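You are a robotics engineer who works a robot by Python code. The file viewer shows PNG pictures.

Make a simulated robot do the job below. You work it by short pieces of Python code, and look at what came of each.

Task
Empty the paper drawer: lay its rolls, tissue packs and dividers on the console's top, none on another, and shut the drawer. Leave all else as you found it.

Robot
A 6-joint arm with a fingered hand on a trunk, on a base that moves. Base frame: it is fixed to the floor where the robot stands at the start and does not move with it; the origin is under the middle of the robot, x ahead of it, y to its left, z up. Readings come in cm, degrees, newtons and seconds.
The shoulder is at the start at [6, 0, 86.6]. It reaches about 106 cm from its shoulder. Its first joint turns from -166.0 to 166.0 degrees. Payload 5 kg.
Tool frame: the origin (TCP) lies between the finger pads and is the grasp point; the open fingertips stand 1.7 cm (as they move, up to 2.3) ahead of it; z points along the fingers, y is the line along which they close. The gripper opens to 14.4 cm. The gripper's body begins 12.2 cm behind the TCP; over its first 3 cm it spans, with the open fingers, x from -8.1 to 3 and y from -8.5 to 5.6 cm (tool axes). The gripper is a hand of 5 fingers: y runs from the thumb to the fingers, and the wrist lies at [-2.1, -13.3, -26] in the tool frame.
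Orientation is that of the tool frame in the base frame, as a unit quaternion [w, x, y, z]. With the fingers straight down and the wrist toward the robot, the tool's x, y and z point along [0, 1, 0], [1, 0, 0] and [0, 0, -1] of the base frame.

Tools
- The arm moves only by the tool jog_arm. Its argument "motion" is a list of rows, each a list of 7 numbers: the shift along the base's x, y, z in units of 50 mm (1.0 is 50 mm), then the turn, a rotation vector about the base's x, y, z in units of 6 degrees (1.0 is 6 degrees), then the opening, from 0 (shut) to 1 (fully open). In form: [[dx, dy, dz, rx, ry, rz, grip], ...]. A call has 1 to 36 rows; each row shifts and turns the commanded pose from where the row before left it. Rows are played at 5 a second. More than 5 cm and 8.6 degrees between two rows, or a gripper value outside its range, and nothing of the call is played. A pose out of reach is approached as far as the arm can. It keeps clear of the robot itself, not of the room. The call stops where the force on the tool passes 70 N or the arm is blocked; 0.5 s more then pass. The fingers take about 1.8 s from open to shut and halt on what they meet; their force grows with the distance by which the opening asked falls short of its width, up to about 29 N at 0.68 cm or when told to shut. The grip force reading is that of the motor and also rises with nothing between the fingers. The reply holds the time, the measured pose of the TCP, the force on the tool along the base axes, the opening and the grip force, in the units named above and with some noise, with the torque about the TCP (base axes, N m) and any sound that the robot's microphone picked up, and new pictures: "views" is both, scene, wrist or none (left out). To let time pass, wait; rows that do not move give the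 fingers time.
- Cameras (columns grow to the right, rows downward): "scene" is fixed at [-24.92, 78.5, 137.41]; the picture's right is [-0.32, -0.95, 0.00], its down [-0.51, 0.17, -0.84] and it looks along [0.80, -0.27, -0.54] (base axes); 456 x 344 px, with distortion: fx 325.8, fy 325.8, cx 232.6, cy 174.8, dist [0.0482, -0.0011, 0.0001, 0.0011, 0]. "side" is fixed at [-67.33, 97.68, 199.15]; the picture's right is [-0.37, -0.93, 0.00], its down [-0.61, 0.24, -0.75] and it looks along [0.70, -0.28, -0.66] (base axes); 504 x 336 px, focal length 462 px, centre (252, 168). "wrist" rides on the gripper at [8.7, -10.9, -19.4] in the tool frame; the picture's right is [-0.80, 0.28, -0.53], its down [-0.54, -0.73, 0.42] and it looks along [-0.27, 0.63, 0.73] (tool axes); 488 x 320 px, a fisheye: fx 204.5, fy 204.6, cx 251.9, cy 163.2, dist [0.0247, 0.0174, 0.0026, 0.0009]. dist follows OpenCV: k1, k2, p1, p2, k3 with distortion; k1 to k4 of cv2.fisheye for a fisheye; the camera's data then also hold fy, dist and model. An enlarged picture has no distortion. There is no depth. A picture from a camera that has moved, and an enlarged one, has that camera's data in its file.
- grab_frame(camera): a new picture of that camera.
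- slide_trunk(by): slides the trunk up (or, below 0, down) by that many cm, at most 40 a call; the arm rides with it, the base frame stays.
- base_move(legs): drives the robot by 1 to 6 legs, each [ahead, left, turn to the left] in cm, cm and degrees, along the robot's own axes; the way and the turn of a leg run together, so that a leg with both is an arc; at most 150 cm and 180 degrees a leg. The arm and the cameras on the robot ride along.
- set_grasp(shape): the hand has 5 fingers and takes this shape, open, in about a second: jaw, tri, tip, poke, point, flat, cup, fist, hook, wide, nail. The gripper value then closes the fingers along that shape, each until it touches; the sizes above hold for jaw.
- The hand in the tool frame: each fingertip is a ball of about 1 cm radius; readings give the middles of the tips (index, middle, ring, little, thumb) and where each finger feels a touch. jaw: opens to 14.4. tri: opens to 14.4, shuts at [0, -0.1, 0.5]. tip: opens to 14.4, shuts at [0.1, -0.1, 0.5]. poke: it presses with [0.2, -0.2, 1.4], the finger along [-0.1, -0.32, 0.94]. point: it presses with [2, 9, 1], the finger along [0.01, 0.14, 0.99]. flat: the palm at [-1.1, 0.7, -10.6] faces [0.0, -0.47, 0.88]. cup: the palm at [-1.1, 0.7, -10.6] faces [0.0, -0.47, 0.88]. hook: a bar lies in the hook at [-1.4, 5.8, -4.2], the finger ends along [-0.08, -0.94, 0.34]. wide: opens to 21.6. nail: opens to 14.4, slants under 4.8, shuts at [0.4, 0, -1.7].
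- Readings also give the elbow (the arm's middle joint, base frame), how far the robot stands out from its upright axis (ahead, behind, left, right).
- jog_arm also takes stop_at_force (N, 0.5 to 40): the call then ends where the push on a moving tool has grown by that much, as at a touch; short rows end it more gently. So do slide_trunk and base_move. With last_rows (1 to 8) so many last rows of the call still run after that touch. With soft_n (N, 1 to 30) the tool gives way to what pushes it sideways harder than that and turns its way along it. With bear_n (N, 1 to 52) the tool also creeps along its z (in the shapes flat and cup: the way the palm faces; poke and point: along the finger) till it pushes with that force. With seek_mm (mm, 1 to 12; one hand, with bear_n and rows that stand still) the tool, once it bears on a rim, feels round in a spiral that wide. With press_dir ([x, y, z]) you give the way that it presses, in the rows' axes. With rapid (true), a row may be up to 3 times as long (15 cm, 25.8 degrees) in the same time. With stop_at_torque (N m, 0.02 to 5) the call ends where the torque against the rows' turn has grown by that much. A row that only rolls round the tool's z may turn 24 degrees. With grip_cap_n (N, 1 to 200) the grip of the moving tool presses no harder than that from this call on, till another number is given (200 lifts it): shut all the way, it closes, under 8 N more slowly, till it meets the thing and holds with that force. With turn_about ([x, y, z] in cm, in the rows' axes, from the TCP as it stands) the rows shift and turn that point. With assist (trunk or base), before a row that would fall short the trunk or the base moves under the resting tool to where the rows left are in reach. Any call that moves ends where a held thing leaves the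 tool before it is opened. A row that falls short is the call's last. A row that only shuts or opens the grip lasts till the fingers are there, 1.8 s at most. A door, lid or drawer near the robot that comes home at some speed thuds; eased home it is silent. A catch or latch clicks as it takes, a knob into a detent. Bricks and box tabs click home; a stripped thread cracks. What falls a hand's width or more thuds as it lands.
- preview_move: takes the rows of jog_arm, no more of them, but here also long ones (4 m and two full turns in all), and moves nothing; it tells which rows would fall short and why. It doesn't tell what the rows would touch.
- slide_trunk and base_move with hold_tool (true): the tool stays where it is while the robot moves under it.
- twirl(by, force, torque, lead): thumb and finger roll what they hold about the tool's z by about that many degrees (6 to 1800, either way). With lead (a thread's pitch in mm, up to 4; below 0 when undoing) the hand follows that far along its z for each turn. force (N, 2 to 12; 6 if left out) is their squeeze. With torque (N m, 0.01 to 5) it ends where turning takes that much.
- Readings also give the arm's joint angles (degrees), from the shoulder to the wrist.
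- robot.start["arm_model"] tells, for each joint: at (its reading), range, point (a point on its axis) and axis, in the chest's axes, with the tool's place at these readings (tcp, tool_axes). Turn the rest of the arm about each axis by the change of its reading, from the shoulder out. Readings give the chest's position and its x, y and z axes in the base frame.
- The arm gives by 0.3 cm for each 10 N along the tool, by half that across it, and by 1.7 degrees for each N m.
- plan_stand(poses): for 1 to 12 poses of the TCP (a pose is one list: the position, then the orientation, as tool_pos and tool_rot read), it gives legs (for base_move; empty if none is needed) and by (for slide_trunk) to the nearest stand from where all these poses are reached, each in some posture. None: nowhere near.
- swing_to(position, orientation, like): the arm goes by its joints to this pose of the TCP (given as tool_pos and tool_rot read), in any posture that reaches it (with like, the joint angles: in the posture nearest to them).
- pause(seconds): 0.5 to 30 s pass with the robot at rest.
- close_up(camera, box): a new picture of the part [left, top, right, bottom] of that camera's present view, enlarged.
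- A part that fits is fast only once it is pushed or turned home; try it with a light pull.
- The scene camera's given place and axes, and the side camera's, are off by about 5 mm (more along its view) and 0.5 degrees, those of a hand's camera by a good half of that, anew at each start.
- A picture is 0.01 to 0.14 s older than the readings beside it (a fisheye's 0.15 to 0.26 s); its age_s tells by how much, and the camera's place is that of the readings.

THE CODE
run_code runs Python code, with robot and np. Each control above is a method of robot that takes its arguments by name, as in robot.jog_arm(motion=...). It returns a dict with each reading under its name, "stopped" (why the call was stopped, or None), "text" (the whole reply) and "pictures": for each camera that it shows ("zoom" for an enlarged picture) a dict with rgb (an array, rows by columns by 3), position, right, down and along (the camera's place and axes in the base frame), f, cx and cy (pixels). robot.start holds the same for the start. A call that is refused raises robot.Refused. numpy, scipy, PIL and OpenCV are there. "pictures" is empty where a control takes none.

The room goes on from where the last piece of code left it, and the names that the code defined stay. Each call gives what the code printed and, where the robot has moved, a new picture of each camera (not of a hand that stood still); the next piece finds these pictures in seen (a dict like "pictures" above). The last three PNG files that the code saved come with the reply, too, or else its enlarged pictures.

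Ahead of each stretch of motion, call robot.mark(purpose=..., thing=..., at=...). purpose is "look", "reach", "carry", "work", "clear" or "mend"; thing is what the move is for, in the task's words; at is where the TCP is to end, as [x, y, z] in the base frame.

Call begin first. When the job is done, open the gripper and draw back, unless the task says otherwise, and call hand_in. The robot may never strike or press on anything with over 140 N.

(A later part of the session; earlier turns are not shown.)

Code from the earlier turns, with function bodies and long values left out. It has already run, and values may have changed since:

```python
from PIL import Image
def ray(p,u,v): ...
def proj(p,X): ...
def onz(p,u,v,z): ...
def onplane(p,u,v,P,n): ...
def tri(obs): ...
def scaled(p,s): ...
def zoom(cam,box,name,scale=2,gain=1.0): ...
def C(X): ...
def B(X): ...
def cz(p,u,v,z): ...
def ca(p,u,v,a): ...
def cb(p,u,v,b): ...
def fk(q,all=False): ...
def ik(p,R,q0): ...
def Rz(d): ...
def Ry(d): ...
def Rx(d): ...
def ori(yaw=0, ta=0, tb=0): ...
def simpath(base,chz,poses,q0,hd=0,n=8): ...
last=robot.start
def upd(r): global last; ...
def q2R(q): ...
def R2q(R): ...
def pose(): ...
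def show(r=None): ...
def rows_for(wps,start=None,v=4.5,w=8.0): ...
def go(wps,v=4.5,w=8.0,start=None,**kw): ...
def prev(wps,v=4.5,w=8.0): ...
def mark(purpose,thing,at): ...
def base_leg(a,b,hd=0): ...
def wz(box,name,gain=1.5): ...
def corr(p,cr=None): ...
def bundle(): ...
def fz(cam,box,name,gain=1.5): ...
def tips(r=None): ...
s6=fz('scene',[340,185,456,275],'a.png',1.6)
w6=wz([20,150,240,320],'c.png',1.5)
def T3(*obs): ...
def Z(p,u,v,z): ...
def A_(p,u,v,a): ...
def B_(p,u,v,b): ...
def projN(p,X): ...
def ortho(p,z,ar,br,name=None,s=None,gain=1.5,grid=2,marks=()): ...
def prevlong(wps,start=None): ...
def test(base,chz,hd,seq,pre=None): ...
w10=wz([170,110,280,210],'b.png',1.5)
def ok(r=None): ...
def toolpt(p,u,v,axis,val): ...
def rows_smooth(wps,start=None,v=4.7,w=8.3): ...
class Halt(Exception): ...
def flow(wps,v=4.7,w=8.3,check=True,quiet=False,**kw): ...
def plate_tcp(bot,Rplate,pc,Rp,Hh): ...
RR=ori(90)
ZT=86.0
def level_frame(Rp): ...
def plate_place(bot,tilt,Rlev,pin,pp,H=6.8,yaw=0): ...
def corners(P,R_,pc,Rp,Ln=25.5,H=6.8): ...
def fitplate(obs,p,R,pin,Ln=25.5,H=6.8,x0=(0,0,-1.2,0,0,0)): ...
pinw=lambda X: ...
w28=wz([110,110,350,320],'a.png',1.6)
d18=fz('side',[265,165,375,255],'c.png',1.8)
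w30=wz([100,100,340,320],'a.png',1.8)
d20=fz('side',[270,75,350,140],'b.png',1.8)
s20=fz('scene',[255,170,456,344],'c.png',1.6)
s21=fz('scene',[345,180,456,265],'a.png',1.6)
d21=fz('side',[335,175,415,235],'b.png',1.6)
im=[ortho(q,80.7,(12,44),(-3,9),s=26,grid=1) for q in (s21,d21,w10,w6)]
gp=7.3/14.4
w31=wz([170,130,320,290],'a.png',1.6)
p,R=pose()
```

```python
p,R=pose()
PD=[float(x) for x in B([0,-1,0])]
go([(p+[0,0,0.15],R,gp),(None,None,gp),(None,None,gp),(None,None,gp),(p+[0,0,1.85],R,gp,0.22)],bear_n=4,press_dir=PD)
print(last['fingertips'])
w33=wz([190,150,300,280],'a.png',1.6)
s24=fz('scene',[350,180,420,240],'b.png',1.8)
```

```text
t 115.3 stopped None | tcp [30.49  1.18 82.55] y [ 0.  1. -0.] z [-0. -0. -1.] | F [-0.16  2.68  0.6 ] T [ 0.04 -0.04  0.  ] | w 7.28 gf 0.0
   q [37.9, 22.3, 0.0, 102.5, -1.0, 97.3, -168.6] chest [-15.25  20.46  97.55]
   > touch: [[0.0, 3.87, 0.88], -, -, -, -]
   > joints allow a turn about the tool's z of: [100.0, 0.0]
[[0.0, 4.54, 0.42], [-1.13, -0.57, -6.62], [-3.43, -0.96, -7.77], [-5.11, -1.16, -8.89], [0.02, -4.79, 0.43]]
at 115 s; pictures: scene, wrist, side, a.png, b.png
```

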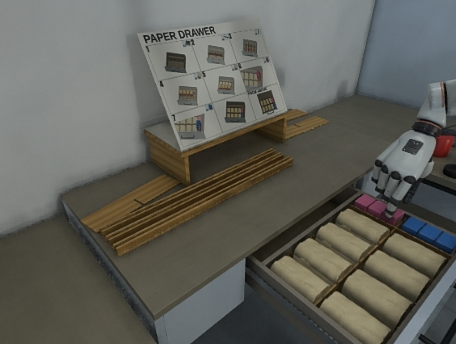

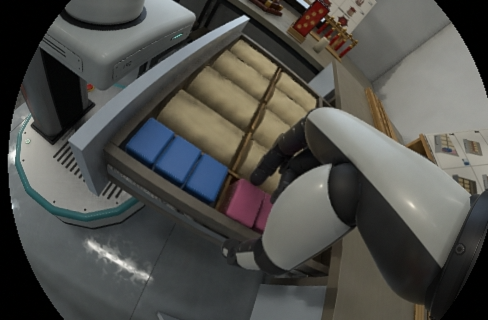

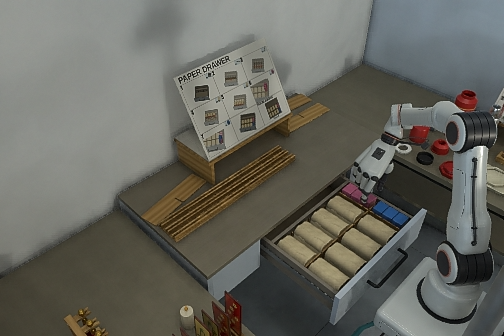

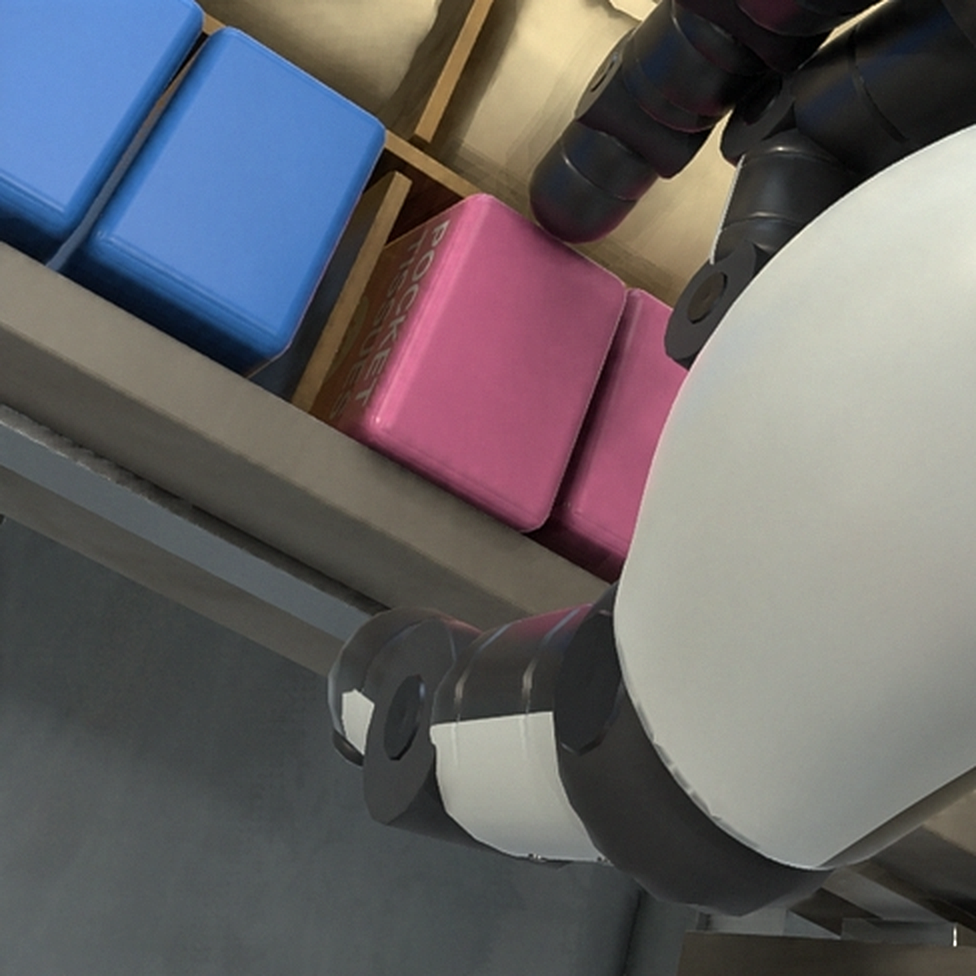

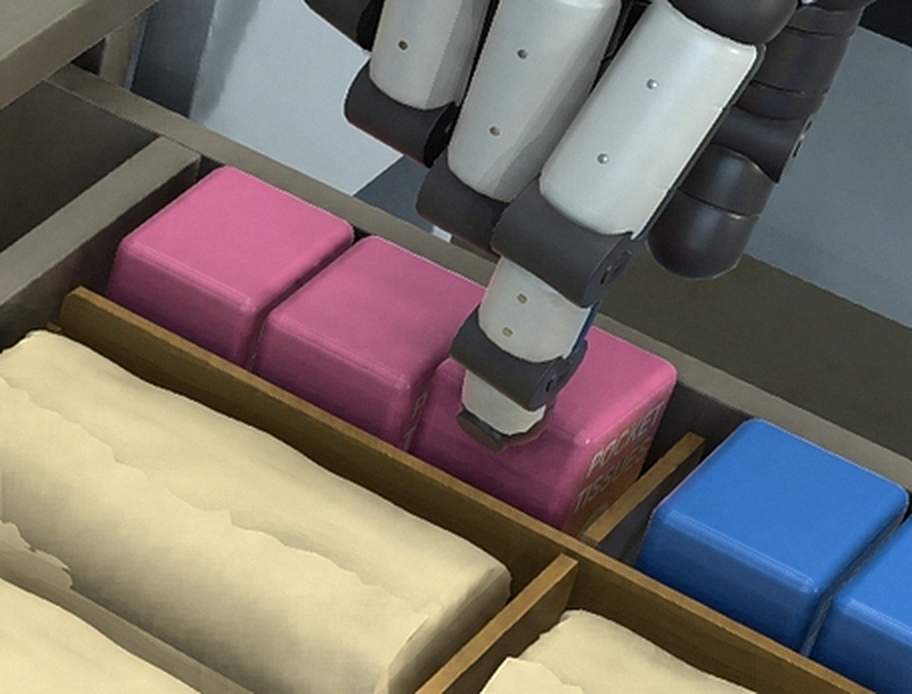

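```python
RP=ori(90,0,-6); gp=5.9/14.4
mark('mend','tissue pack',[30.55,2.85,81.2])
flow([((30.55,2.6,83.0),ori(90,0,-3),gp,0.8),((30.55,2.85,82.2),RP,gp,0.6)],quiet=True)
go([((30.55,2.85,80.7),RP,gp,0.25)],stop_at_force=3.5)
print(last['fingertips'],[C(t) for t in tips()])
w34=wz([190,150,300,280],'a.png',1.6)
s25=fz('scene',[350,180,420,240],'b.png',1.8)
```

```text
t 118.9 stopped stopped in row 5: the force on the tool changed by as much as was asked; the commanded pose now lies on the row's line, as far along as the tool got | tcp [30.7   2.92 81.4 ] y [-0.    0.99 -0.11] z [ 0.   -0.11 -0.99] | F [0.09 0.72 0.8 ] T [-0.06  0.03 -0.03] | w 5.9 gf 0.1
   q [33.7, 18.4, 0.0, 107.8, 0.7, 87.7, -161.4] chest [-15.27  20.46  97.54]
   > touch: [-, -, -, -, [-0.03, -3.96, 1.41]]
   > joints allow a turn about the tool's z of: [90.0, -10.0]
   > stopped in row 5: the force on the tool changed by as much as was asked; the commanded pose now lies on the row's line, as far along as the tool got
[[-0.01, 3.96, 0.63], [-1.13, -0.57, -6.62], [-3.43, -0.96, -7.77], [-5.11, -1.16, -8.89], [-0.06, -4.07, 0.44]] [array([30.71,  6.79, 80.35]), array([31.83,  3.06, 88.04]), array([34.13,  2.79, 89.23]), array([35.81,  2.71, 90.37]), array([30.77, -1.17, 81.39])]
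at 119 s; pictures: scene, wrist, side, a.png, b.png
```

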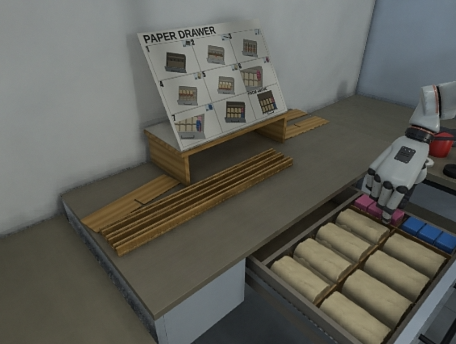

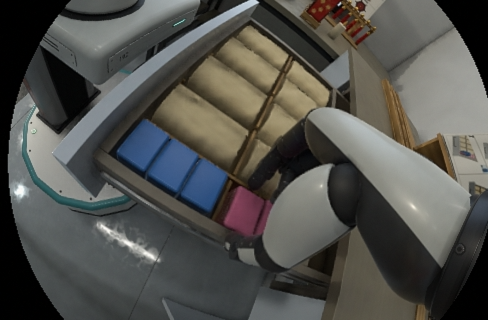

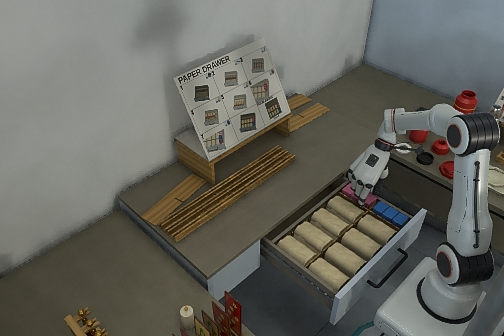

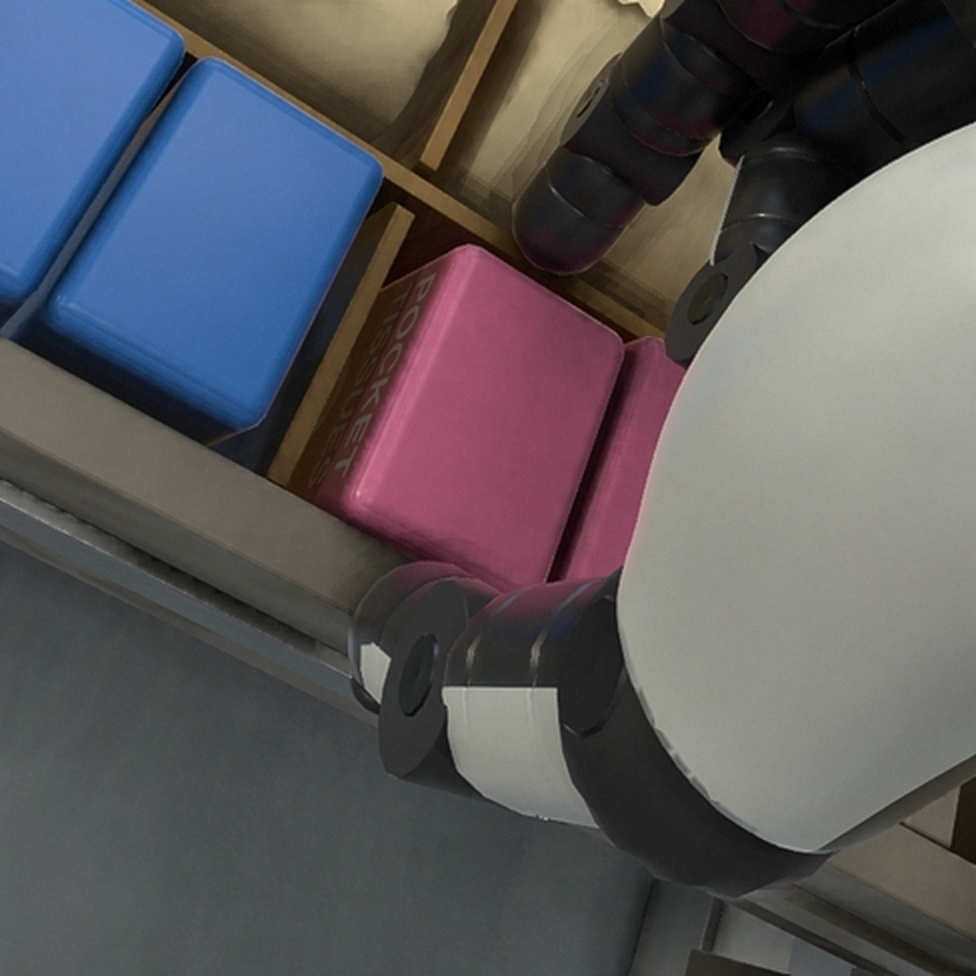

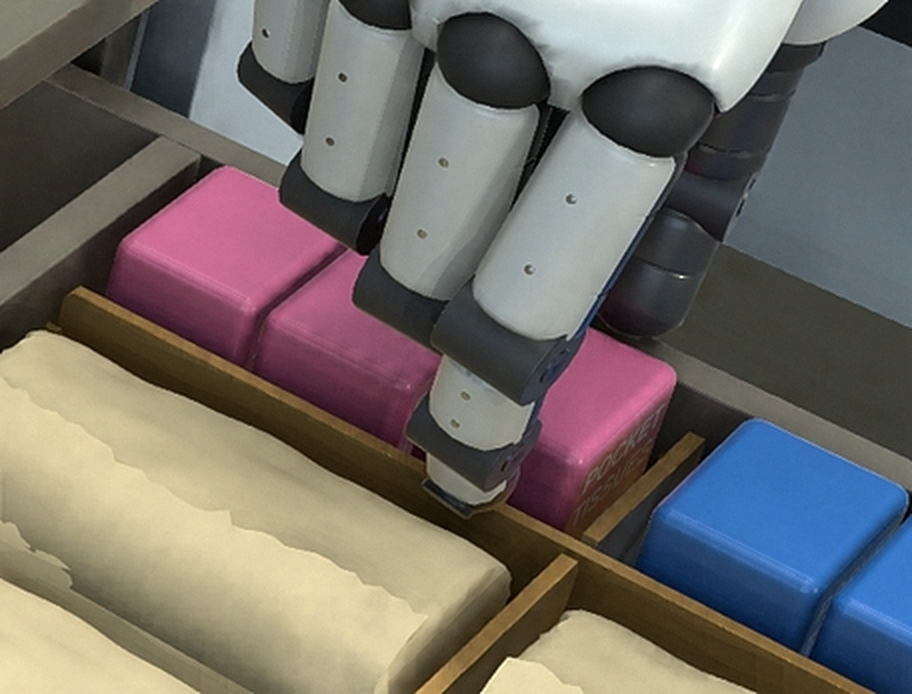

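```python
go([(None,None,0)]*3,grip_cap_n=6,bear_n=3)
print(last['fingertips'],[C(t) for t in tips()])
w35=wz([190,150,300,280],'a.png',1.6)
```

```text
t 120.8 stopped None | tcp [30.72  2.94 81.41] y [-0.    0.99 -0.11] z [ 0.   -0.11 -0.99] | F [-0.5   1.63  4.6 ] T [-0.02 -0.    0.01] | w 5.06 gf 5.4
   q [33.8, 18.5, 0.0, 107.7, 0.7, 87.8, -161.5] chest [-15.27  20.48  97.55]
   > mean force: [-0.26, 0.84, 2.52]
   > touch: [[-0.69, 3.58, 1.66], -, -, -, [-0.48, -3.81, 1.55]]
   > joints allow a turn about the tool's z of: [90.0, -10.0]
[[0.02, 3.52, 0.62], [-1.24, -0.53, -8.14], [-3.51, -0.95, -9.03], [-5.06, -0.99, -9.87], [-0.06, -3.74, 0.4]] [array([30.7 ,  6.38, 80.42]), array([31.96,  3.28, 89.56]), array([34.23,  2.96, 90.49]), array([35.78,  3.01, 91.33]), array([30.79, -0.82, 81.41])]
at 121 s; pictures: scene, wrist, side, a.png
```

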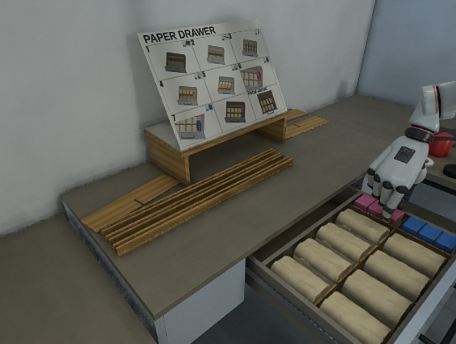

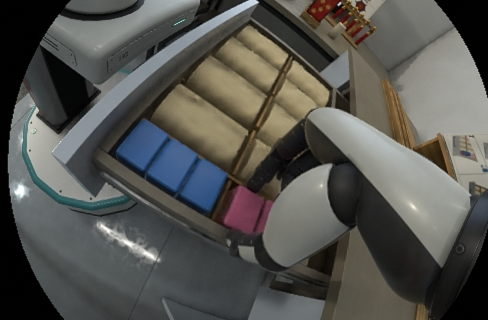

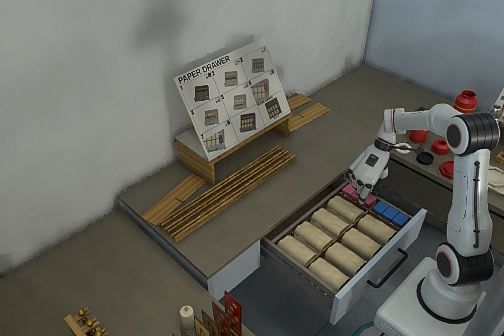

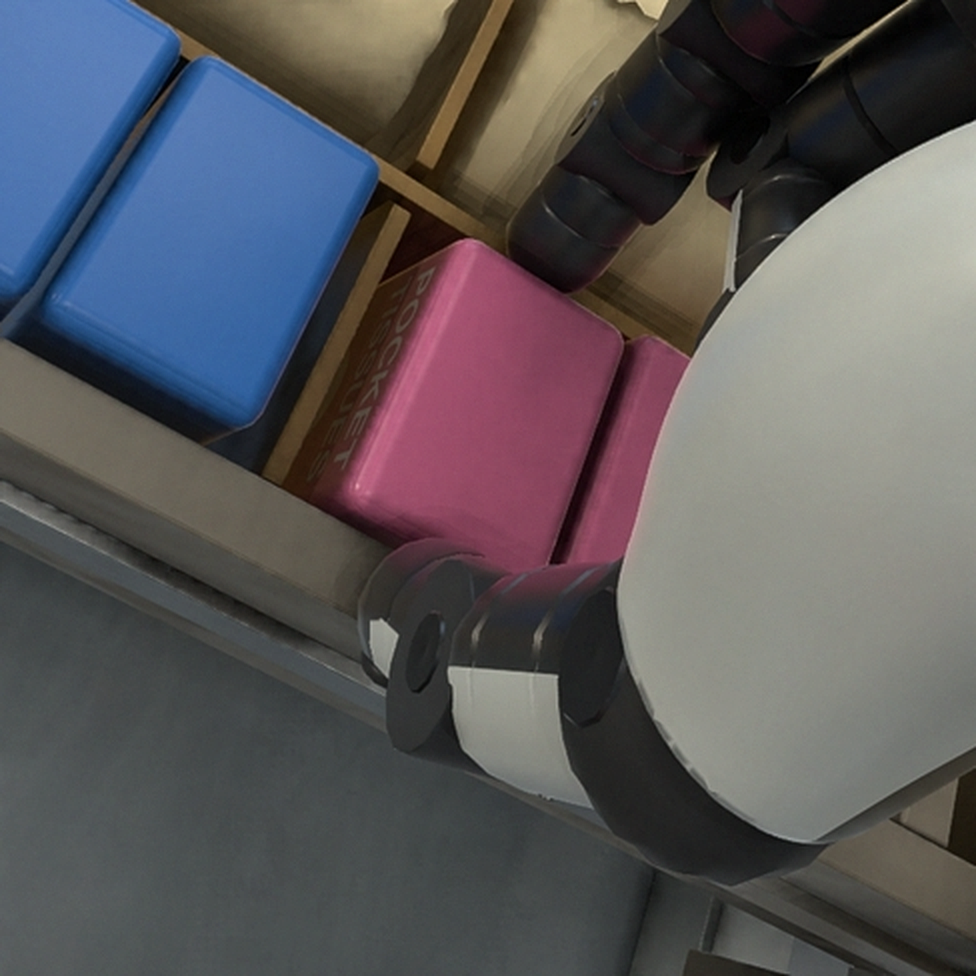

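```python
p,R=pose()
mark('carry','tissue pack',[56.3,53,94.5])
go([(p+[0,0,0.12],R,0),(None,None,0),(None,None,0),(p+[0,0,0.6],R,0,0.2),(p+[0,0,3.2],R,0,0.7)])
print(last['fingertips'],[C(t) for t in tips()])
w36=wz([190,150,300,280],'a.png',1.6)
s26=fz('scene',[345,165,425,235],'b.png',1.8)
```

```text
t 123.0 stopped stopped in row 9: the held thing left the tool; the commanded pose is now the measured one | tcp [30.5   3.07 82.75] y [ 0.    0.99 -0.1 ] z [ 0.   -0.1  -0.99] | F [-0.12  2.01  5.1 ] T [ 0.16  0.01 -0.03] | w 3.78 gf 6.2
   q [33.8, 17.4, 0.0, 107.3, -0.2, 89.8, -161.6] chest [-15.28  20.47  97.56]
   > touch: [[0.64, 2.3, 1.63], -, -, -, -]
   > joints allow a turn about the tool's z of: [90.0, -10.0]
   > stopped in row 9: the held thing left the tool; the commanded pose is now the measured one
[[0.12, 2.13, 0.46], [-1.21, -0.35, -8.23], [-3.58, -0.57, -9.16], [-5.3, -0.8, -9.95], [0.15, -2.65, 0.25]] [array([30.38,  5.15, 82.07]), array([31.7 ,  3.57, 90.97]), array([34.06,  3.44, 91.93]), array([35.78,  3.29, 92.74]), array([30.34,  0.41, 82.77])]
at 124 s; pictures: scene, wrist, side, a.png, b.png
```

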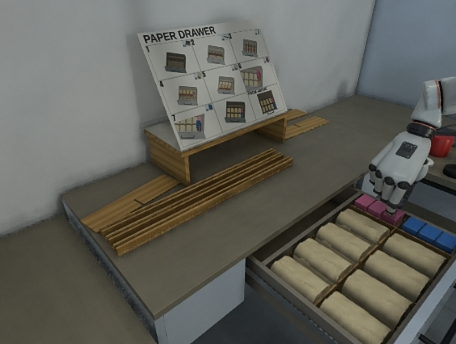

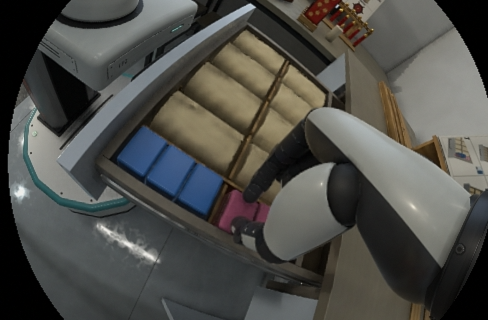

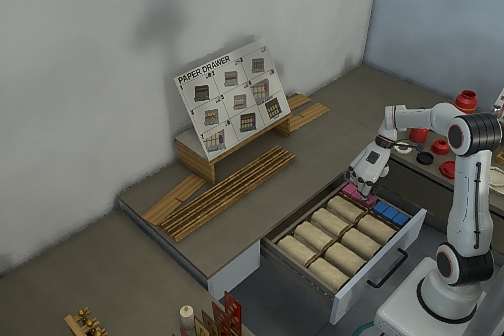

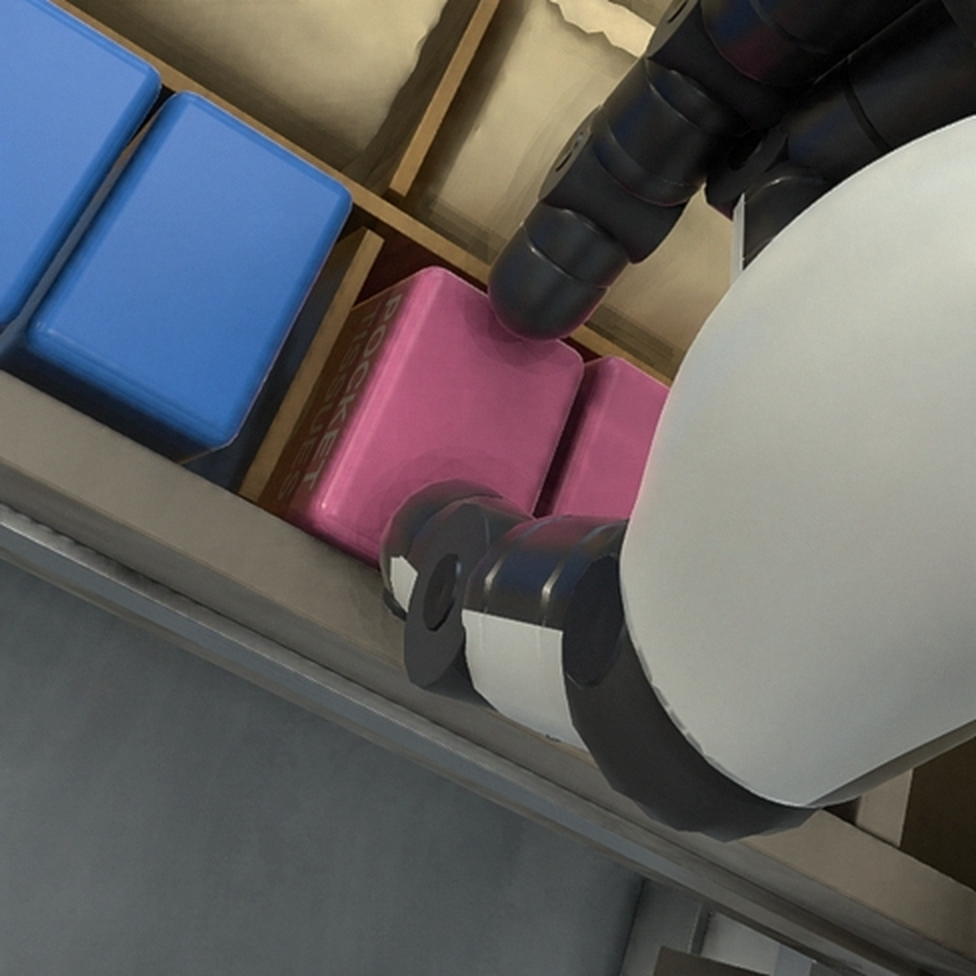

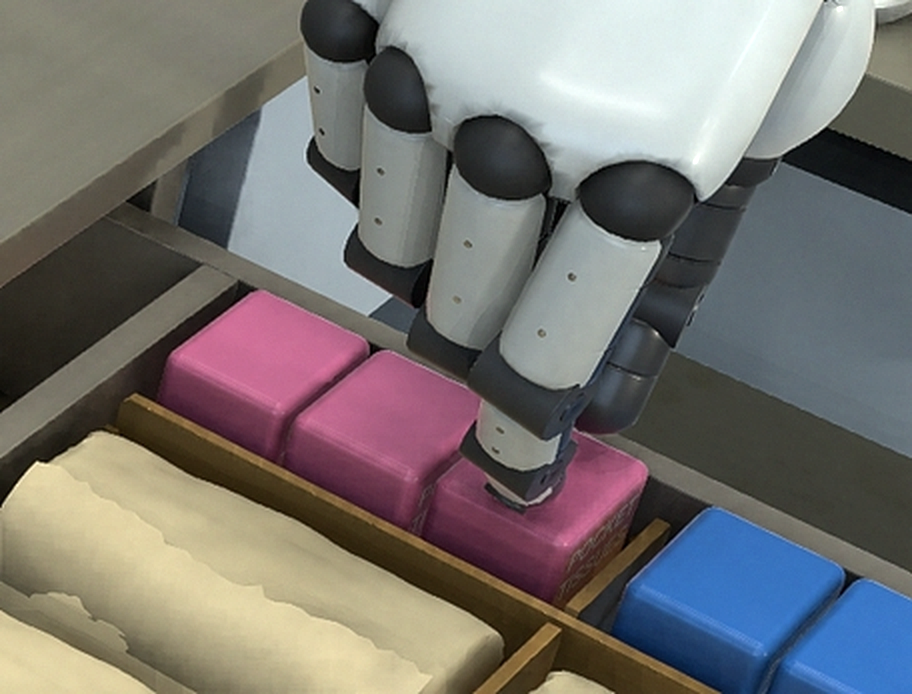

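```python
mark('mend','tissue pack',[30.7,2.8,80])
go([((30.7,2.8,84.5),RP,6/14.4,1.0)])
r=upd(robot.set_grasp(shape='nail'))
for wd in (6.4,5.8,5.4):
    r=upd(robot.jog_arm(motion=[[0,0,0,0,0,0,wd/14.4]]*2)); print(wd,r['gripper_width'],r['fingertips'][0],r['fingertips'][4],r['clock'])
w37=wz([190,150,300,280],'a.png',1.6)
```

```text
t 124.7 stopped None | tcp [30.78  2.64 84.42] y [ 0.    0.99 -0.11] z [ 0.   -0.11 -0.99] | F [0.45 0.79 0.  ] T [ 0.01  0.05 -0.03] | w 5.82 gf 0.0
   q [33.9, 16.5, 0.0, 105.9, -1.6, 92.2, -161.6] chest [-15.26  20.45  97.54]
   > joints allow a turn about the tool's z of: [90.0, -10.0]
6.4 6.42 [-0.01, 4.22, -0.17] [-0.17, -4.25, -0.34] 127.9
5.8 5.99 [0.16, 3.7, -0.62] [0.02, -3.78, -0.6] 129.0
5.4 5.47 [0.17, 3.41, -0.94] [-0.06, -3.44, -1.23] 130.1
at 130 s; pictures: scene, wrist, side, a.png
```

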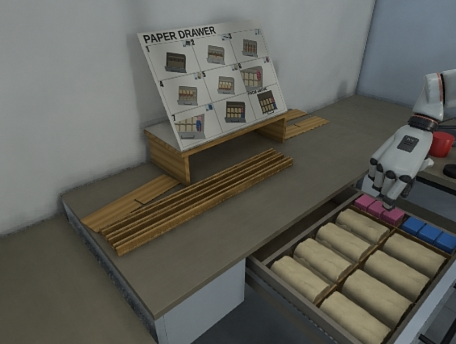

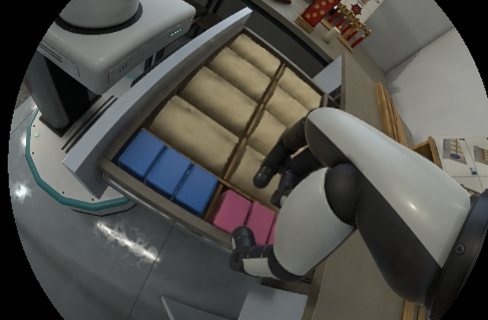

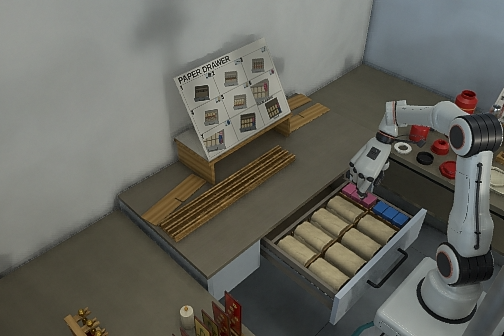

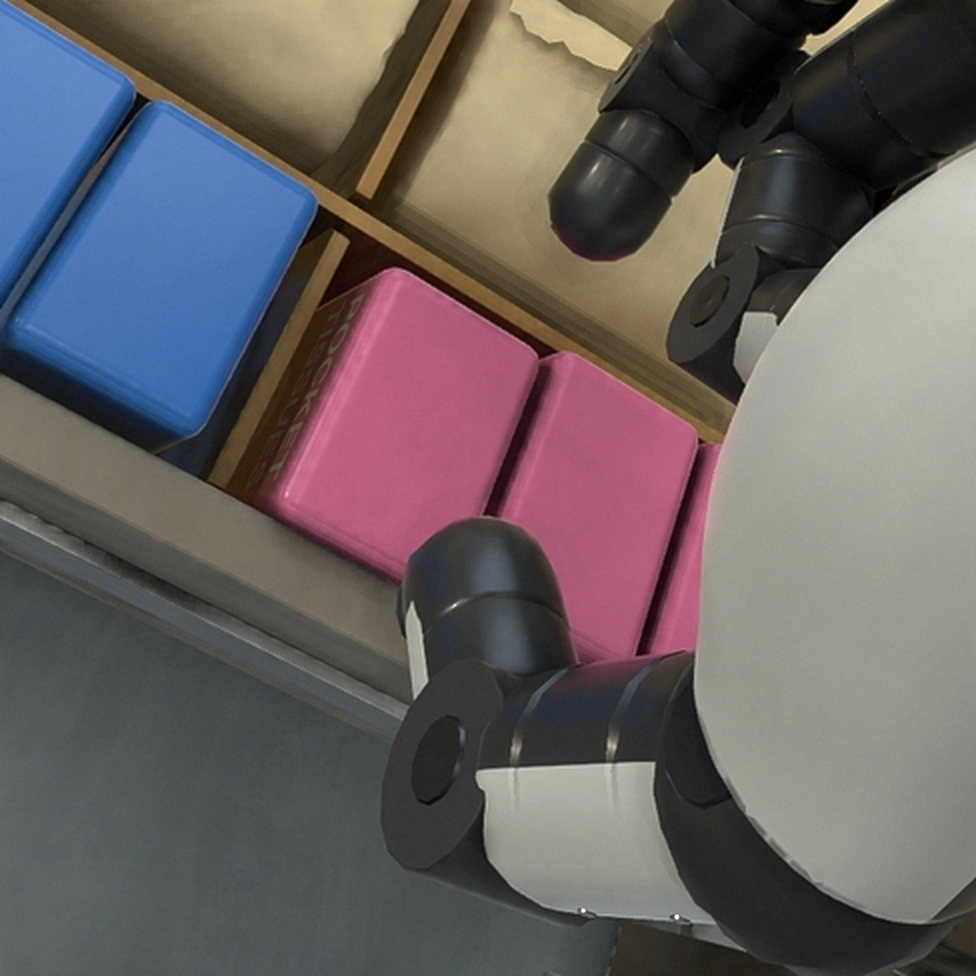

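```python
RP=ori(90,0,-1); gp=5.4/14.4
go([((30.65,2.68,81.4),RP,gp,1.0),((30.65,2.68,79.5),RP,gp,0.3)],stop_at_force=6)
print(last['fingertips'],[C(t) for t in tips()][::4])
w38=wz([190,150,300,280],'a.png',1.6)
```

```text
t 133.1 stopped stopped in row 10: the force on the tool changed by as much as was asked; the commanded pose now lies on the row's line, as far along as the tool got | tcp [30.62  2.59 80.45] y [ 0.    1.   -0.03] z [-0.   -0.03 -1.  ] | F [0.26 0.11 4.3 ] T [-0.09 -0.01  0.04] | w 5.4 gf 0.0
   q [36.0, 22.2, 0.0, 105.5, 1.5, 91.8, -166.1] chest [-15.27  20.46  97.55]
   > touch: [-, -, -, -, [-0.53, -3.34, 0.08]]
   > joints allow a turn about the tool's z of: [100.0, 0.0]
   > stopped in row 10: the force on the tool changed by as much as was asked; the commanded pose now lies on the row's line, as far along as the tool got
[[0.15, 3.76, -1.12], [-1.32, -0.55, -6.73], [-3.55, -1.05, -7.79], [-5.08, -1.05, -8.78], [0.15, -3.82, -1.27]] [array([30.47,  6.38, 81.46]), array([30.47, -1.19, 81.83])]
at 133 s; pictures: scene, wrist, side, a.png
```

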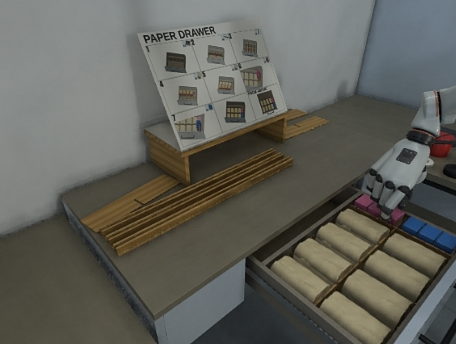

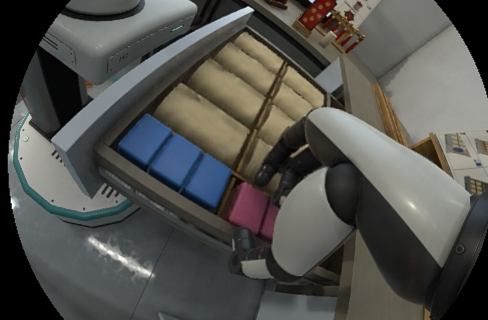

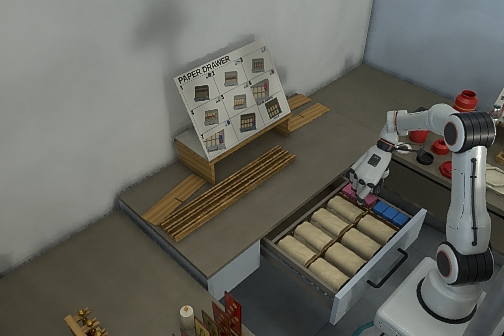

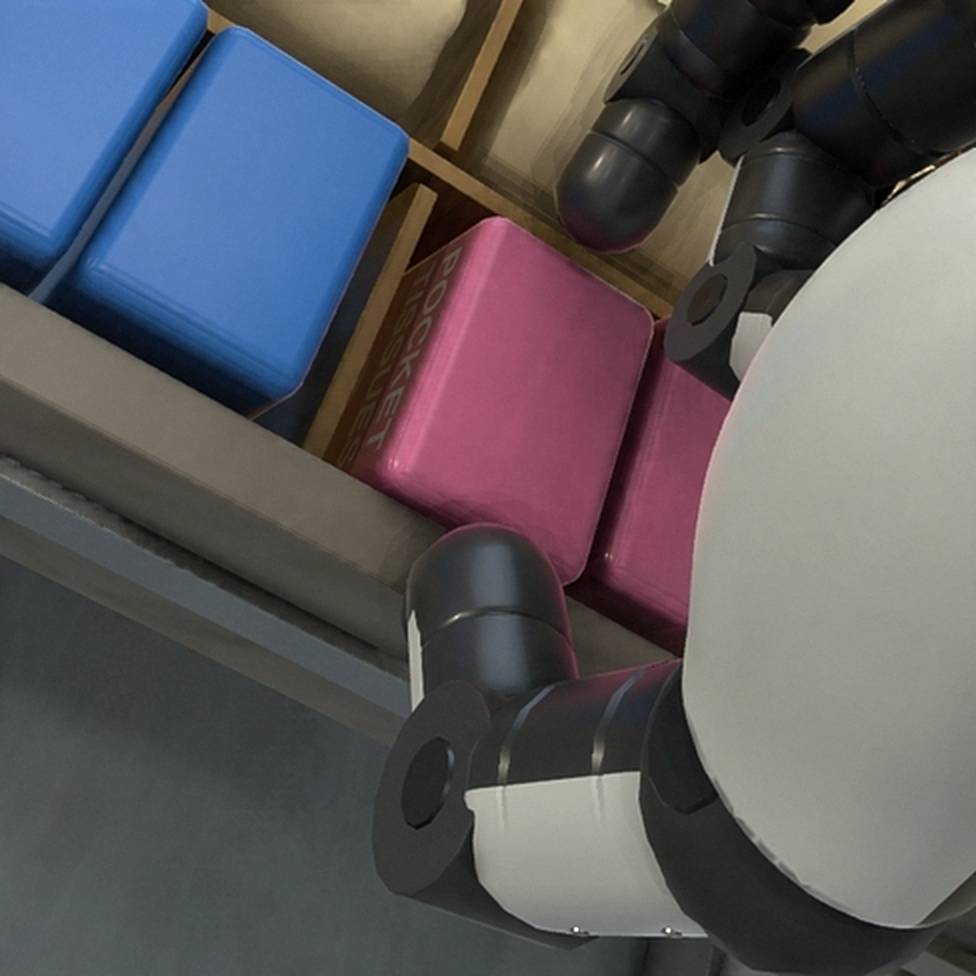

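```python
p,R=pose(); gp=5.0/14.4
go([(p+[0.1,0,-0.15],R,gp),(p+[0.1,0,-0.4],R,gp)])
print(last['fingertips'][::4],[C(t) for t in tips()][::4])
go([(None,None,gp)]*4,bear_n=5)
print(last['fingertips'][::4],[C(t) for t in tips()][::4])
w39=wz([190,150,300,280],'a.png',1.6)
```

```text
t 133.9 stopped None | tcp [30.63  2.67 80.19] y [ 0.    1.   -0.03] z [-0.   -0.03 -1.  ] | F [-0.67 -1.56  4.5 ] T [-0.08 -0.01 -0.03] | w 5.11 gf 4.7
   q [35.8, 22.5, 0.0, 105.6, 1.8, 91.2, -165.9] chest [-15.27  20.45  97.55]
   > touch: [[0.15, 2.52, -0.81], -, -, -, [-0.31, -2.7, -0.38]]
   > joints allow a turn about the tool's z of: [100.0, 0.0]
[[0.23, 3.36, -1.28], [0.11, -3.54, -1.5]] [array([30.4 ,  6.06, 81.38]), array([30.52, -0.83, 81.79])]
t 135.2 stopped None | tcp [30.55  2.71 79.92] y [ 0.    1.   -0.03] z [-0.   -0.03 -1.  ] | F [-0.28  0.12  3.1 ] T [-0.09 -0.01  0.  ] | w 4.93 gf 0.8
   q [35.9, 22.7, 0.0, 105.8, 2.0, 91.0, -166.1] chest [-15.27  20.46  97.55]
   > mean force: [0.07, 0.16, 2.85]
   > touch: [-, -, -, -, [-0.28, -2.7, -0.64]]
   > joints allow a turn about the tool's z of: [100.0, 0.0]
[[0.18, 3.34, -1.5], [0.15, -3.56, -1.69]] [array([30.37,  6.08, 81.33]), array([30.4 , -0.81, 81.7 ])]
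at 135 s; pictures: scene, wrist, side, a.png
```

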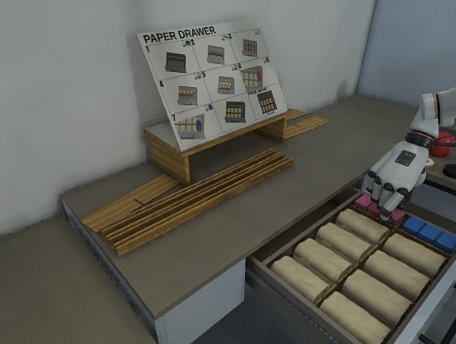

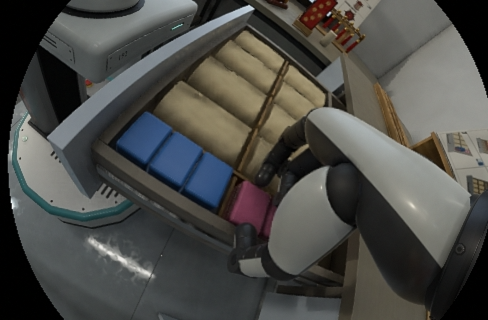

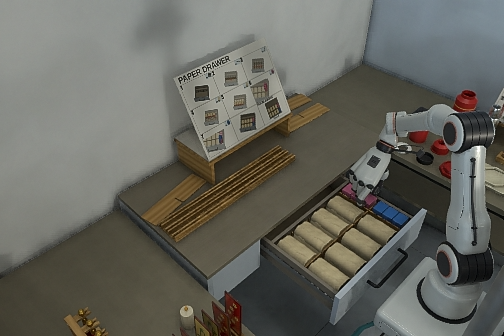

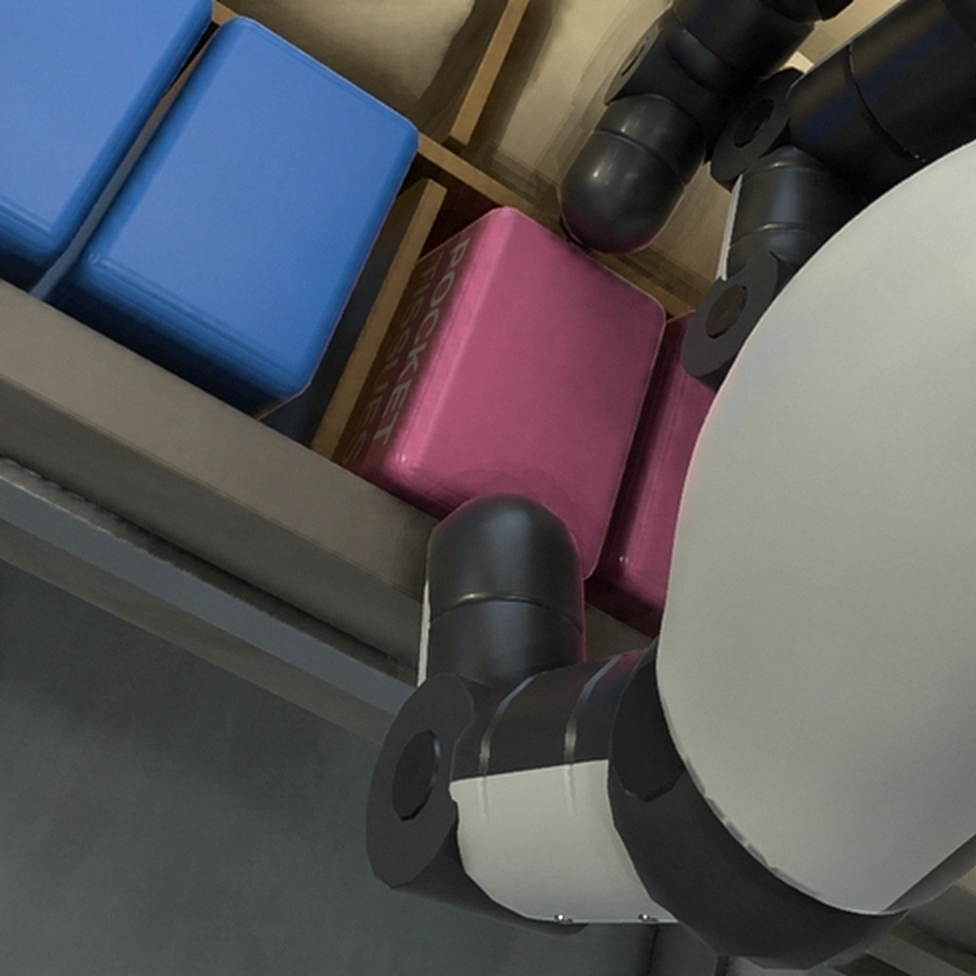

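```python
go([(None,None,0)]*2,grip_cap_n=8,bear_n=4)
print(last['fingertips'][::4],[C(t) for t in tips()][::4])
p,R=pose()
mark('carry','tissue pack',[56.3,53,94])
go([(p+[0,0,0.6],R,0,0.3),(p+[0,0.15,3.2],R,0,0.7)])
print(last['fingertips'][::4],[C(t) for t in tips()][::4])
w40=wz([190,150,300,280],'a.png',1.6)
s27=fz('scene',[345,165,425,235],'b.png',1.8)
```

```text
t 136.1 stopped None | tcp [30.7   2.77 79.79] y [ 0.    1.   -0.03] z [-0.   -0.03 -1.  ] | F [-0.37 -1.37  3.2 ] T [ 0.01 -0.03  0.04] | w 4.59 gf 5.2
   q [35.9, 22.8, 0.0, 105.6, 2.0, 91.0, -166.1] chest [-15.27  20.45  97.55]
   > mean force: [0.2, -0.31, 3.13]
   > touch: [[0.19, 2.58, -1.13], -, -, -, [-0.08, -2.58, -0.86]]
   > joints allow a turn about the tool's z of: [100.0, 0.0]
[[0.21, 3.23, -1.44], [0.16, -3.36, -1.68]] [array([30.5 ,  6.03, 81.15]), array([30.55, -0.55, 81.56])]
t 137.7 stopped None | tcp [30.72  2.76 82.91] y [ 0.    1.   -0.03] z [-0.   -0.03 -1.  ] | F [-0.8  -0.09  0.  ] T [ 0.01 -0.02 -0.02] | w 4.23 gf 8.3
   q [35.9, 20.1, 0.0, 104.6, -0.1, 95.3, -166.0] chest [-15.26  20.45  97.55]
   > touch: [[-0.27, 2.69, -0.71], -, -, -, [-0.33, -2.42, -0.55]]
   > joints allow a turn about the tool's z of: [100.0, 0.0]
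[[0.21, 3.23, -1.44], [0.15, -3.26, -1.75]] [array([30.52,  6.03, 84.27]), array([30.58, -0.45, 84.74])]
at 138 s; pictures: scene, wrist, side, a.png, b.png
```

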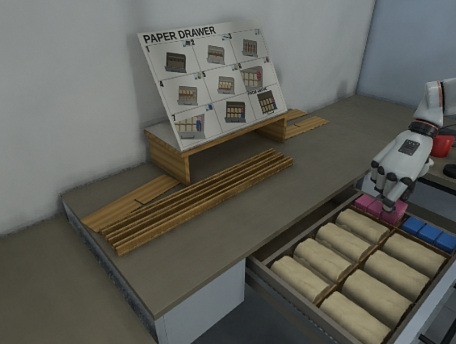

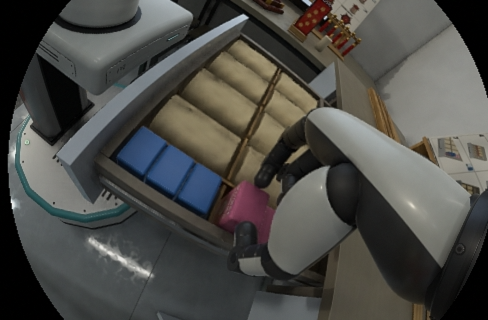

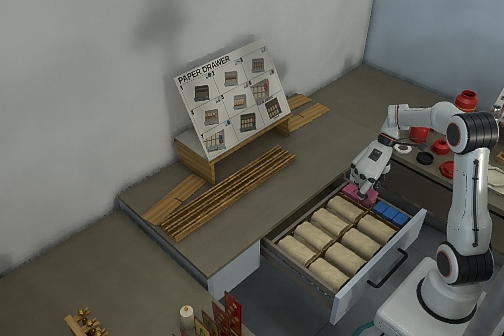

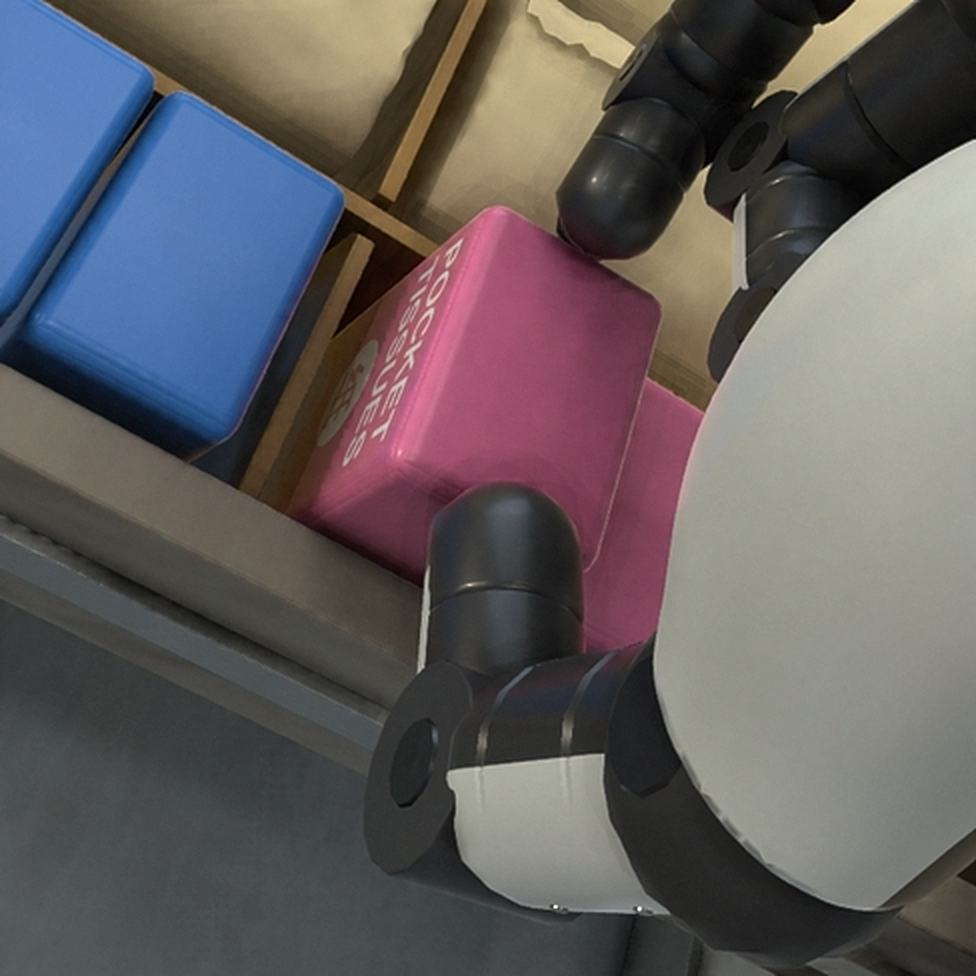

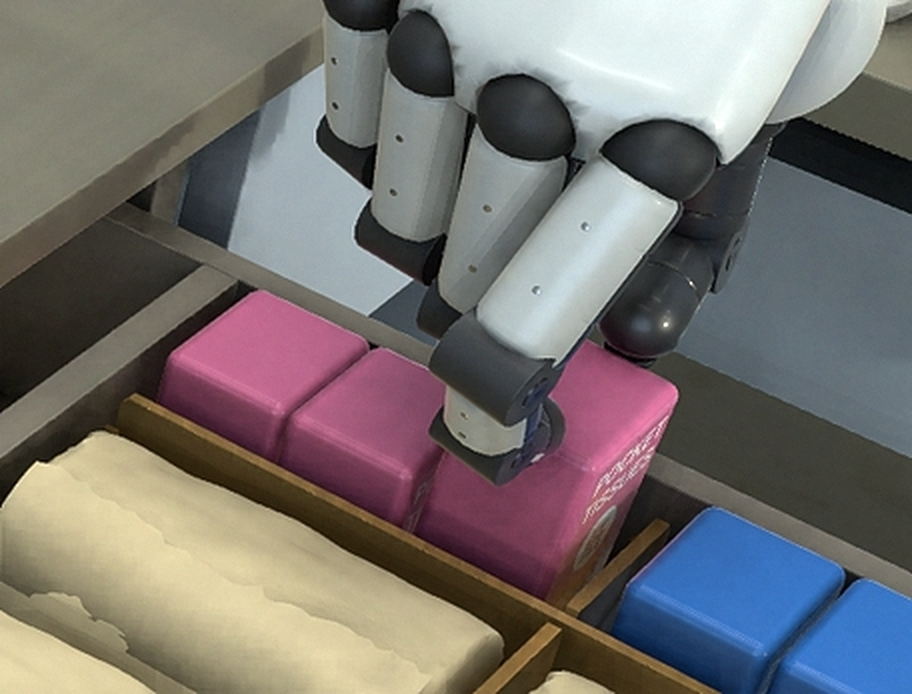

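```python
p,R=pose()
R0p=Rz(-90)@R
PP=np.array([56.2,62,93.4])
mark('carry','tissue pack',PP)
flow([((p[0],p[1],88),R,0,1.7),((32,6,96.5),Rz(-8)@R,0,3),((53,56,96.5),Rz(-85)@R,0,4.5),(PP+[0,0,1.2],R0p,0,3)])
print(last['fingertips'][::4])
w41=wz([170,130,330,300],'a.png',1.6)
s28=fz('scene',[80,150,220,290],'b.png',1.8)
```

```text
t 143.9 stopped None | tcp [56.08 62.1  94.9 ] y [ 1.    0.   -0.02] z [-0.02  0.   -1.  ] | F [ 1.39 -0.05 -1.5 ] T [ 0.04 -0.02  0.05] | w 4.23 gf 7.6
   q [-36.8, 36.6, 0.0, 62.3, -42.6, 62.7, 30.0] chest [-15.04  20.55  97.69]
   > touch: [[-0.4, 2.71, -0.69], -, -, -, [-0.48, -2.52, -0.6]]
   > joints allow a turn about the tool's z of: [40.0, -80.0]
[[0.21, 3.23, -1.44], [0.08, -3.26, -1.72]]
at 144 s; pictures: scene, wrist, side, a.png, b.png
```

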